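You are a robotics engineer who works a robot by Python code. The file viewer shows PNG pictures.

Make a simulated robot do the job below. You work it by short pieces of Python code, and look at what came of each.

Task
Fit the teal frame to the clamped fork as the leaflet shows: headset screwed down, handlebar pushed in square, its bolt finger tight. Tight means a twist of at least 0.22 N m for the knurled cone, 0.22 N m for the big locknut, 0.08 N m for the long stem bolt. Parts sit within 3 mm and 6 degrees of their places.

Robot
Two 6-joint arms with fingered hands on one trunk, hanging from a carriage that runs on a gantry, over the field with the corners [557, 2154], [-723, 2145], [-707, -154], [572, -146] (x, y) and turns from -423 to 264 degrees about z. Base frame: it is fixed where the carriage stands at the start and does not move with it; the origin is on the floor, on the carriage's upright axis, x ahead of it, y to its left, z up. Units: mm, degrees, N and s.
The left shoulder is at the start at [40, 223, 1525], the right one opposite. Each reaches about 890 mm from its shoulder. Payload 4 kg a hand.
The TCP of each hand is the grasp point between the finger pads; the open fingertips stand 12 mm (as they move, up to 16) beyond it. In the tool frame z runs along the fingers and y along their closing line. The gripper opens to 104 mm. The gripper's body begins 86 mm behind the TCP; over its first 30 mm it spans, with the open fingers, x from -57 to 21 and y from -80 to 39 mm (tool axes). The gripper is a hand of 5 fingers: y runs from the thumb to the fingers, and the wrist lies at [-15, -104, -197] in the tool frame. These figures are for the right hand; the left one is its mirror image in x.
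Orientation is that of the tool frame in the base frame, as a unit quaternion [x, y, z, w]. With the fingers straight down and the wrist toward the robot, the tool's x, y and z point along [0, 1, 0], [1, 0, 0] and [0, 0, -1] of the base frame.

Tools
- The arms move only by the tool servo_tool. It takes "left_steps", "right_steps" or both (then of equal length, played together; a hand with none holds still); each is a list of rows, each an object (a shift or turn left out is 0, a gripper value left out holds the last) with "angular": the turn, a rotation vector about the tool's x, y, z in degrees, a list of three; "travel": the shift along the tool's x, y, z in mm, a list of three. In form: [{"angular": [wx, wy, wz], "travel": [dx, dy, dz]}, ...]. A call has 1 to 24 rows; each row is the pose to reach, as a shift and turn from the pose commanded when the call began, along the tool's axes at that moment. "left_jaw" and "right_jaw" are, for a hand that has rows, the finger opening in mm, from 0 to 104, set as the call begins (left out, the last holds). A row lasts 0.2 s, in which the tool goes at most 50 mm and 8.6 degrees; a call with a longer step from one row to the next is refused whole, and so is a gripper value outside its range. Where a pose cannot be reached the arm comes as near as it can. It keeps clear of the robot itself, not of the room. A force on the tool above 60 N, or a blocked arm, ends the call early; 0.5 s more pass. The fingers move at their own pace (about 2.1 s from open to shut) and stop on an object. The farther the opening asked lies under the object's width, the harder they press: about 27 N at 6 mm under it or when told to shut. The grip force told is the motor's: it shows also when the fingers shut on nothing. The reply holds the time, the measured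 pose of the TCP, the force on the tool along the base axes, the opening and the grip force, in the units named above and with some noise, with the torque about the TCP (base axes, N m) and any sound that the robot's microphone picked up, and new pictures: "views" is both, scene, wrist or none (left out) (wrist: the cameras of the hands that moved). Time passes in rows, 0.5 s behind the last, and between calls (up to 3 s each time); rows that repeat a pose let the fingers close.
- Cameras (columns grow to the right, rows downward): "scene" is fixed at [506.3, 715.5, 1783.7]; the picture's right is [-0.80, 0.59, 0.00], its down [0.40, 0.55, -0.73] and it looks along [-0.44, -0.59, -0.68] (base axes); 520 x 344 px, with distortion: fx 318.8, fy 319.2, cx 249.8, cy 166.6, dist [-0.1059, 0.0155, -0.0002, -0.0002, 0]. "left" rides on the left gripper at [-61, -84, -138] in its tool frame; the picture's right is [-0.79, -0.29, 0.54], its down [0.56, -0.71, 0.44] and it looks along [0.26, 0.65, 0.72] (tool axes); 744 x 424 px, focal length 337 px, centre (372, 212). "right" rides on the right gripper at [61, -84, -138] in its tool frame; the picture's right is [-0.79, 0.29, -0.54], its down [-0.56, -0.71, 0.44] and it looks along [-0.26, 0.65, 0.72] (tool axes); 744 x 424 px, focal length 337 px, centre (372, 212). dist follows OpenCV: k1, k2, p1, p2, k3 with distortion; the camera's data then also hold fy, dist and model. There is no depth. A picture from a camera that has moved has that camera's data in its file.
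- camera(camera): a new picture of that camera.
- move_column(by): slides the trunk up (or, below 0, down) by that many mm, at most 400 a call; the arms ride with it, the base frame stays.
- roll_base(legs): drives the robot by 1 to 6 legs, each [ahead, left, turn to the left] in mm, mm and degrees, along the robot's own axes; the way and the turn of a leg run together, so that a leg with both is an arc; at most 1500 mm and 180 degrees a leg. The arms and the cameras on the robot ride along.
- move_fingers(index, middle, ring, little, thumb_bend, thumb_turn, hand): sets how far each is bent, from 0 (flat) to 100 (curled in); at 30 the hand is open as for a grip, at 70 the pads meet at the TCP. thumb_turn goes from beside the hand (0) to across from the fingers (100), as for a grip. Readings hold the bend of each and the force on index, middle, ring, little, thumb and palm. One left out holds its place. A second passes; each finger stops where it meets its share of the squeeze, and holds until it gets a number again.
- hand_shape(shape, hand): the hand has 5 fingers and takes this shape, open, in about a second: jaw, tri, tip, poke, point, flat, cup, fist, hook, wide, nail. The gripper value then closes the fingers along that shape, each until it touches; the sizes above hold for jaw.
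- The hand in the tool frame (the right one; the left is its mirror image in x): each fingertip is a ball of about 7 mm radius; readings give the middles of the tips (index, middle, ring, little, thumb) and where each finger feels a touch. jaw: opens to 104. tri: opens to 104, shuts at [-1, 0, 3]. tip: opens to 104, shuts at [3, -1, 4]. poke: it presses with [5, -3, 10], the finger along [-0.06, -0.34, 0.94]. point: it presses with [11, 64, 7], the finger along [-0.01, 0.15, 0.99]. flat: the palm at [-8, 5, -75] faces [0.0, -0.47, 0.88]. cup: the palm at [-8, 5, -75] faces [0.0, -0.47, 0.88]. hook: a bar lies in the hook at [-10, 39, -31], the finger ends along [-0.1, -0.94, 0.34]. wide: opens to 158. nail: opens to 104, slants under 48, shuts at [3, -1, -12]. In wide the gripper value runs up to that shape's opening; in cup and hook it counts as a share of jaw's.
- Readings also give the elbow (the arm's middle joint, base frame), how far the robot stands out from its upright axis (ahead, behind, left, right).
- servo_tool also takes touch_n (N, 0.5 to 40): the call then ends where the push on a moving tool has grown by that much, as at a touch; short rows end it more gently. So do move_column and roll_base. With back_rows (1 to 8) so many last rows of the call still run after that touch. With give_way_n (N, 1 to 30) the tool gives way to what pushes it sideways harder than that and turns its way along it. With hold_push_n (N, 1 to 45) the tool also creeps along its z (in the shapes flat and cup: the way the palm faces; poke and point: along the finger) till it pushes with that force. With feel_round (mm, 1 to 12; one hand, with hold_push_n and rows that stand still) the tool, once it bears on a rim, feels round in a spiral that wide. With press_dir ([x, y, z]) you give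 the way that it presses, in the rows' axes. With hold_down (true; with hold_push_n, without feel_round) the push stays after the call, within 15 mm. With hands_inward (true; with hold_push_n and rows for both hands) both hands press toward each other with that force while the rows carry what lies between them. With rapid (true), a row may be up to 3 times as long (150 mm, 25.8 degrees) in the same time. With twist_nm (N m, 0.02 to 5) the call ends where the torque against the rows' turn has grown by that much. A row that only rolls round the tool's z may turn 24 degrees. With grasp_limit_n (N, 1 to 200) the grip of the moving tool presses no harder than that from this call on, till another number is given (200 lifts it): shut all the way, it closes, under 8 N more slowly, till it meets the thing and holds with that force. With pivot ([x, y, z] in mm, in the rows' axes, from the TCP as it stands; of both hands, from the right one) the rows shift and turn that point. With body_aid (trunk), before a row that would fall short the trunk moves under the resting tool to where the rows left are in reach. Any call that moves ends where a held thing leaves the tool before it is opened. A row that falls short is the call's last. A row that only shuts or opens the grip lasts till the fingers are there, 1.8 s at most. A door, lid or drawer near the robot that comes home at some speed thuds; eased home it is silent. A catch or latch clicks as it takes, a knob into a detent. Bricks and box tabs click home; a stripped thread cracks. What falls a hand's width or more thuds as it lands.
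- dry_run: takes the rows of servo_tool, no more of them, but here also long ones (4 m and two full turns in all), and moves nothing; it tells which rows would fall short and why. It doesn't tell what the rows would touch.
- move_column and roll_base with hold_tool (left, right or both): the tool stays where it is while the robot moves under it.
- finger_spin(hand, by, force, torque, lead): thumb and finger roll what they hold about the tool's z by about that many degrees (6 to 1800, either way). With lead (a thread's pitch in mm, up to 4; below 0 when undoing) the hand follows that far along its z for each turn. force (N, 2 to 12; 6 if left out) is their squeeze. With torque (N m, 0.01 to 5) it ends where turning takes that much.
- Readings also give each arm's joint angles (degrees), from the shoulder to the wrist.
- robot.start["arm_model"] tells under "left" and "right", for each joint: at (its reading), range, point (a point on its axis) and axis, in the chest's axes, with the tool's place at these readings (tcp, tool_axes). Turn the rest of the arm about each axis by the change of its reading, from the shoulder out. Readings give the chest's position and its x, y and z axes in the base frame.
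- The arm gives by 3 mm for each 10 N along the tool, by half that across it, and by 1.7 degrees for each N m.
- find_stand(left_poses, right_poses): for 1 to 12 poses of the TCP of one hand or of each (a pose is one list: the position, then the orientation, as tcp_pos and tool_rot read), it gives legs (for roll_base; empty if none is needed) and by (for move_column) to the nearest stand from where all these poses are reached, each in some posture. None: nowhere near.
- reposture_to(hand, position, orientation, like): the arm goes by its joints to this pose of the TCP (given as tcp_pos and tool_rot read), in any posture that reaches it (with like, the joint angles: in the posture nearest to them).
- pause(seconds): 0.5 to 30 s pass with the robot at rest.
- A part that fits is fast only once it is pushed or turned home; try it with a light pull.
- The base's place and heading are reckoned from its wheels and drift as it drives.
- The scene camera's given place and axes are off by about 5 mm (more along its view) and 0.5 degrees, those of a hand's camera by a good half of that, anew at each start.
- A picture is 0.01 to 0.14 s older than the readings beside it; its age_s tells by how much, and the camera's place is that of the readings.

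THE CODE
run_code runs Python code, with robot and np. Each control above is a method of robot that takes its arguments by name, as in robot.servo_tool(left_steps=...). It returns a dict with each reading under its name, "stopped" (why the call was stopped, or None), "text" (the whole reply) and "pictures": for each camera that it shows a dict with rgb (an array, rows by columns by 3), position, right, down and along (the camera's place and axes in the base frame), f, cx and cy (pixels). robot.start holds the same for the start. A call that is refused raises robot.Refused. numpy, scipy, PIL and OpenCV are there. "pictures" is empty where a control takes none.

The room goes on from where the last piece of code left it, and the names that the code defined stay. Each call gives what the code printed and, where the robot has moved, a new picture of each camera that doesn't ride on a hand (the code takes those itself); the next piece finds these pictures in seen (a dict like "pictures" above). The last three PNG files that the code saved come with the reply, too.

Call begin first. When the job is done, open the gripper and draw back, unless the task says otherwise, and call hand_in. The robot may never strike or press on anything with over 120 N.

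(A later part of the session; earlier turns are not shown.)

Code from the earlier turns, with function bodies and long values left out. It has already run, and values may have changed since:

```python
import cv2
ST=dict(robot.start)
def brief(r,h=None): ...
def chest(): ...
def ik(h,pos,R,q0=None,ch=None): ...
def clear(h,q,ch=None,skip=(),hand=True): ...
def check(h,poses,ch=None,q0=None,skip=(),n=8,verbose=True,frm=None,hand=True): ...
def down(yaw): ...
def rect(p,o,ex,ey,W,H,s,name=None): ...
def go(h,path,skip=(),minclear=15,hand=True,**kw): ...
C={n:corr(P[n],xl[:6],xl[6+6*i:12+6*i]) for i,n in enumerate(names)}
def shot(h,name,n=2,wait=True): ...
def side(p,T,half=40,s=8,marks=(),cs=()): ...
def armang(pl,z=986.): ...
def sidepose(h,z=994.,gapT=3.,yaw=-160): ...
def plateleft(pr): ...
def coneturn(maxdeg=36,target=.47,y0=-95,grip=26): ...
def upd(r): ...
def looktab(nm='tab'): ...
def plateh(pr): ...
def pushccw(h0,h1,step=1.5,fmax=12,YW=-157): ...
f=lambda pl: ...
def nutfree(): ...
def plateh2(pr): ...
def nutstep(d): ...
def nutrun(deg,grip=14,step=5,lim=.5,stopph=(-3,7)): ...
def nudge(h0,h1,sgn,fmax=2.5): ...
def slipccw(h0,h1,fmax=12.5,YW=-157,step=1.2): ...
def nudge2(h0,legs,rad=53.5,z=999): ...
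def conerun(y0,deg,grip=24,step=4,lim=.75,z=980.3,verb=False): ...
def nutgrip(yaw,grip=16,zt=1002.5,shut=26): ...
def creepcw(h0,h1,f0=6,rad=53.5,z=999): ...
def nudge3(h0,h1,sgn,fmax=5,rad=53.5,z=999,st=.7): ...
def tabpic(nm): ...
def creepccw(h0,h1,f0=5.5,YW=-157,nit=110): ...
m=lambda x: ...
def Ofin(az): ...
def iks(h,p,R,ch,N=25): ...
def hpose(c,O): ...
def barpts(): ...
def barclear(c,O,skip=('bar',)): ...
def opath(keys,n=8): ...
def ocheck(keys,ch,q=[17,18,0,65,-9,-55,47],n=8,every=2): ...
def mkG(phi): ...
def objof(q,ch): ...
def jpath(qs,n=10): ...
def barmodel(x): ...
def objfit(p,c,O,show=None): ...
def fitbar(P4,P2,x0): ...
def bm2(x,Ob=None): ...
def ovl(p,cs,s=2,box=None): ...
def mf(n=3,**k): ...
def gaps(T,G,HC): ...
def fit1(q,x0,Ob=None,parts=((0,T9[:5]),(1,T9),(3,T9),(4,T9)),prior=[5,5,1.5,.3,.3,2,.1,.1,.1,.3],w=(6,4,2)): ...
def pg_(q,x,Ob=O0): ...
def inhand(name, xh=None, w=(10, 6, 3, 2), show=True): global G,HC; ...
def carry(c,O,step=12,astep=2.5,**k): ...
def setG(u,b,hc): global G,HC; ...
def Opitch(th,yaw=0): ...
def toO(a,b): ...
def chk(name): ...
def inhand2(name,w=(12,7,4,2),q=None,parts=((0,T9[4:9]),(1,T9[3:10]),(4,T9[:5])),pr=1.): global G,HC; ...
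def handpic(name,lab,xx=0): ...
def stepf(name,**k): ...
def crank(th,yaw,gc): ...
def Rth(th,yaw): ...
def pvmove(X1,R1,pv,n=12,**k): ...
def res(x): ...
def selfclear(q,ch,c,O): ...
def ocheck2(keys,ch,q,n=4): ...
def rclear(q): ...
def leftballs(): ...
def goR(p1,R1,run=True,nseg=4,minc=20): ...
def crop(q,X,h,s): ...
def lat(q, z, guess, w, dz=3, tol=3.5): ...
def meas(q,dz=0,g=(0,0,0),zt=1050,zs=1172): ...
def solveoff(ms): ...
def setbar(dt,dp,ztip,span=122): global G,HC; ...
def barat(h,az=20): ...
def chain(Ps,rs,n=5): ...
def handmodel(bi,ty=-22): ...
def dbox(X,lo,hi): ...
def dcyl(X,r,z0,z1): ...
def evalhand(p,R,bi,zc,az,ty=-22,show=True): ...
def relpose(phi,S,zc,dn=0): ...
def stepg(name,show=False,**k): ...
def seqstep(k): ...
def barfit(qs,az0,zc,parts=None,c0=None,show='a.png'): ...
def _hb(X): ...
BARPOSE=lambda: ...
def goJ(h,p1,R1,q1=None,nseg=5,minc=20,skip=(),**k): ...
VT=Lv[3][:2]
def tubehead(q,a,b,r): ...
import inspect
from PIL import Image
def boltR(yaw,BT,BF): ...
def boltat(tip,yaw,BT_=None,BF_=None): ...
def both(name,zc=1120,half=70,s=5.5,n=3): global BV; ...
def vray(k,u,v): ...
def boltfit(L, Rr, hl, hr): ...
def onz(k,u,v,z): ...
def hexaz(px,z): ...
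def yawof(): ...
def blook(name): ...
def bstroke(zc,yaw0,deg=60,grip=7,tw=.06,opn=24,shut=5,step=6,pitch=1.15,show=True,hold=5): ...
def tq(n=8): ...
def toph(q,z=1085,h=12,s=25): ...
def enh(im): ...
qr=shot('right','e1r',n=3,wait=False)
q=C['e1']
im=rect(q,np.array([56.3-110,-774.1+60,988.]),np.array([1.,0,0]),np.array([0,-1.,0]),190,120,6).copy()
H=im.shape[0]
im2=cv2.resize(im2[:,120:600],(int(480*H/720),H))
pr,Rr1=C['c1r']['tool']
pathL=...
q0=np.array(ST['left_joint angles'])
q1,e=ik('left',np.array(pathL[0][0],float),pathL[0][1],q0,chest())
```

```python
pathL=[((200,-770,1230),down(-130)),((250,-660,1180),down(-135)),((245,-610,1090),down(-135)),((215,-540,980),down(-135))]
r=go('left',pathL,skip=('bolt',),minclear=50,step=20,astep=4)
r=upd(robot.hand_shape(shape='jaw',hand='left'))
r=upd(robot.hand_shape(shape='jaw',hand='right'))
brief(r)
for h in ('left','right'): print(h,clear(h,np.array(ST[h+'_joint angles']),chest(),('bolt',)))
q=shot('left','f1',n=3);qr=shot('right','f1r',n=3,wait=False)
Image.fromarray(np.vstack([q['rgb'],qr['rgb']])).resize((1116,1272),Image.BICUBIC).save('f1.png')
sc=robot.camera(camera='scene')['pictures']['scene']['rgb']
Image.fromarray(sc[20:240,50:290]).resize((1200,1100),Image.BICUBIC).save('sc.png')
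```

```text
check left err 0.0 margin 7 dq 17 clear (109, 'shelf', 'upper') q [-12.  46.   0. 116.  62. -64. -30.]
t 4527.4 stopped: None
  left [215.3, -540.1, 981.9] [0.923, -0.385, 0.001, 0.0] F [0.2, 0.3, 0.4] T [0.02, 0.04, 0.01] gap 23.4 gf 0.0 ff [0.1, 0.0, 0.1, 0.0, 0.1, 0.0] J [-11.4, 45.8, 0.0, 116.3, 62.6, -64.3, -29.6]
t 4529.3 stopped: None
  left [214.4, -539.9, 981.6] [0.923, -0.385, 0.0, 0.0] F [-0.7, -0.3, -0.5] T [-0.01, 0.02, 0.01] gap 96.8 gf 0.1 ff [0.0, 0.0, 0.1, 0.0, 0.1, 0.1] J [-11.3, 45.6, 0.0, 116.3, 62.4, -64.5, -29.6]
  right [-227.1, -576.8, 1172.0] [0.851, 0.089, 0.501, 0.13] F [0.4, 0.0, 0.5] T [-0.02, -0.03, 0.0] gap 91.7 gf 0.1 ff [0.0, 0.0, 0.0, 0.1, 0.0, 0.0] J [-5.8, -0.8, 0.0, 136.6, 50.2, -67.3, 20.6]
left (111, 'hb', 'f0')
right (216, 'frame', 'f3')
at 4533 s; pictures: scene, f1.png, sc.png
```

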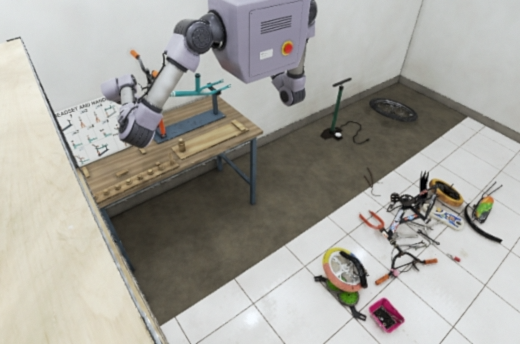

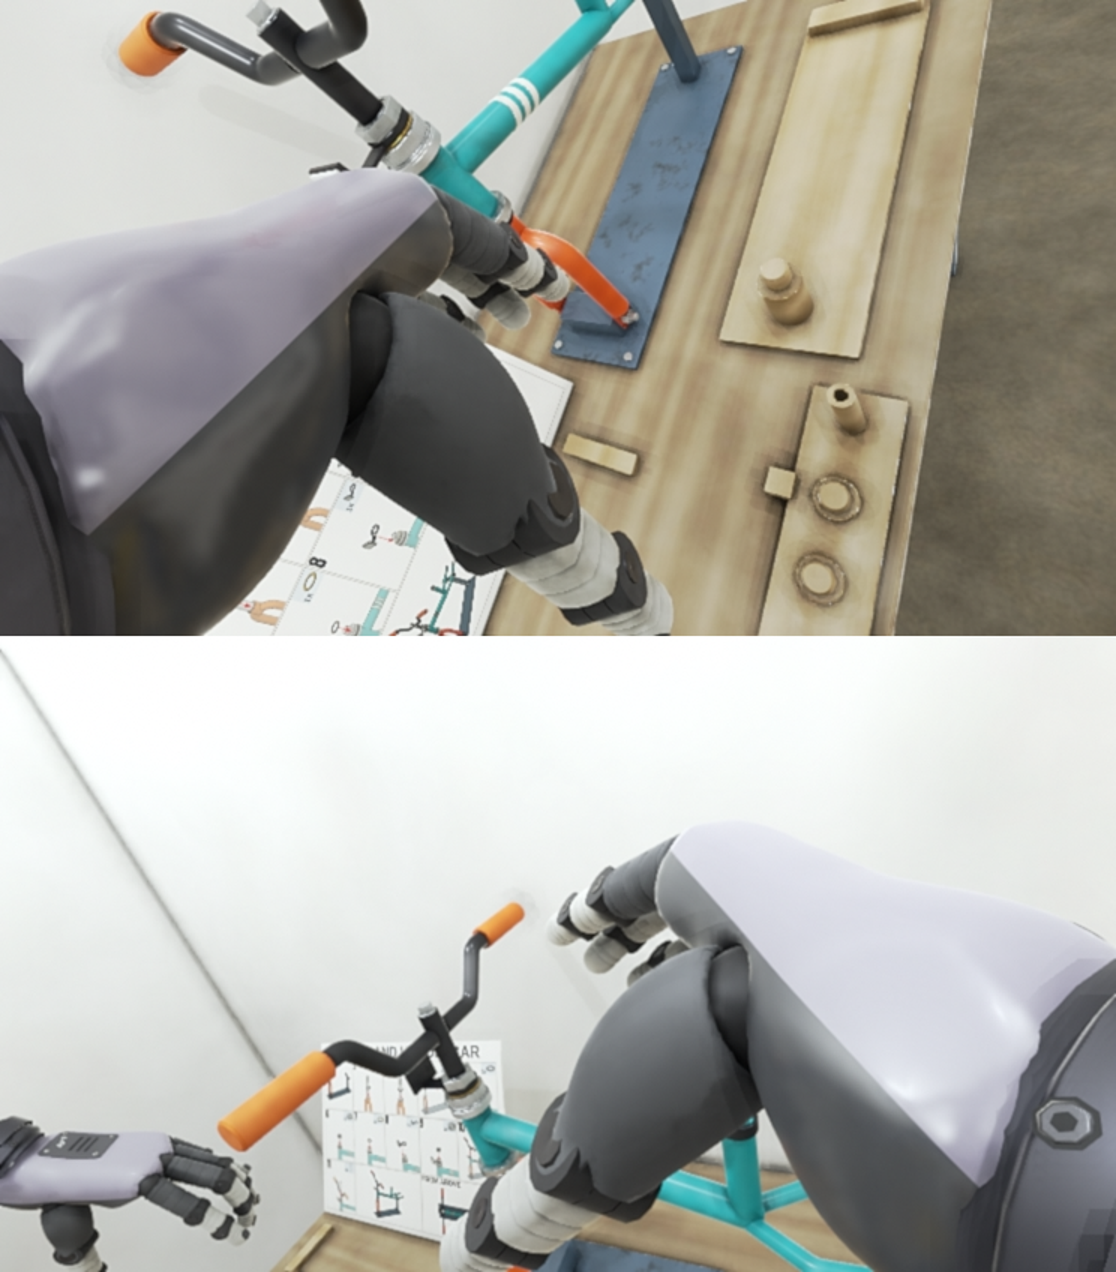

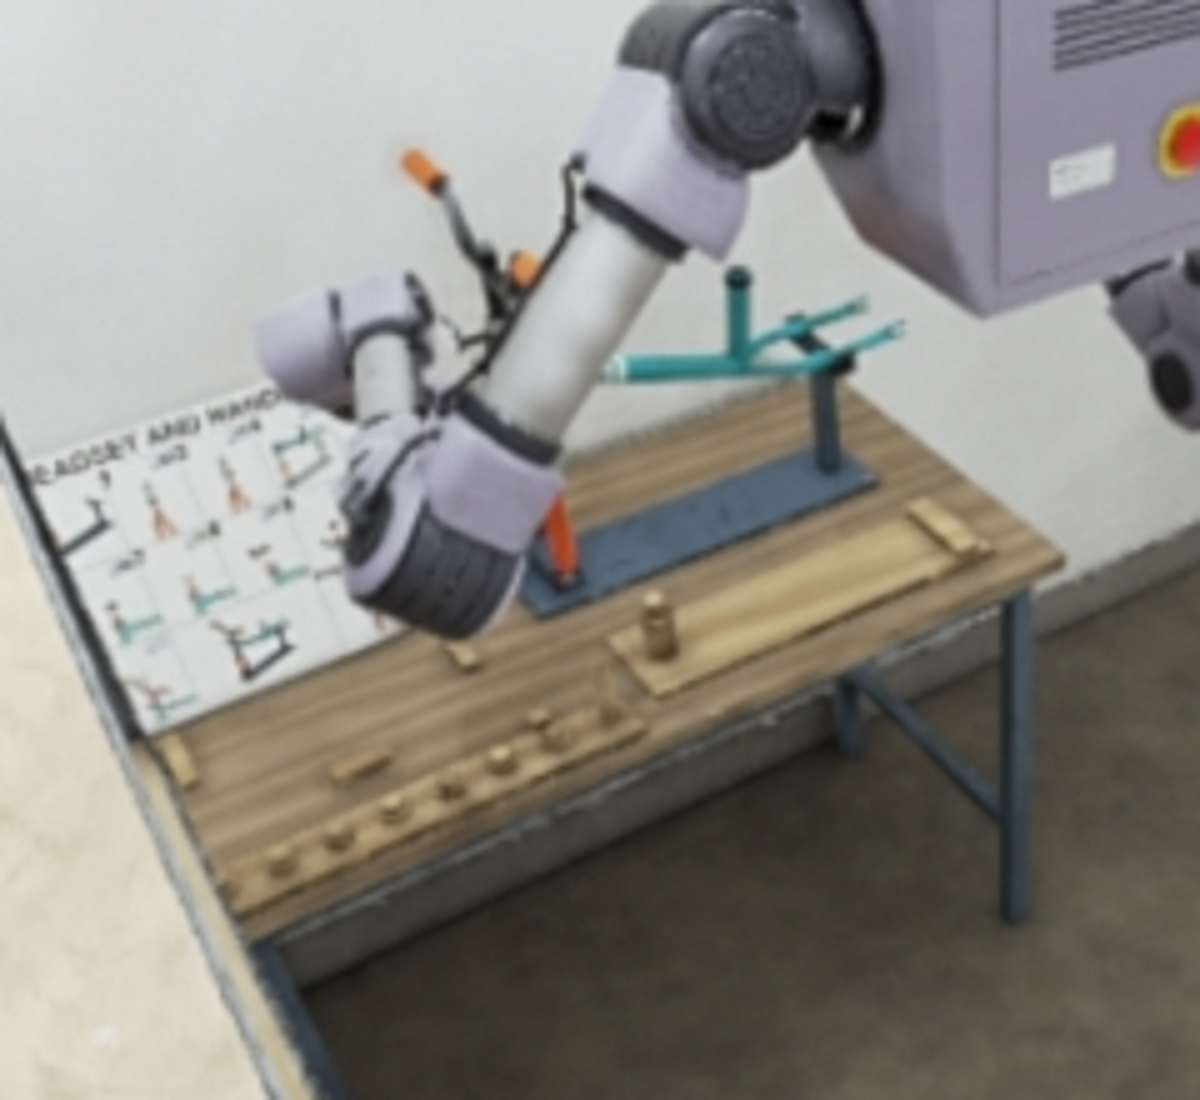

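Request:
hand_in()

```text
Handed in.
```

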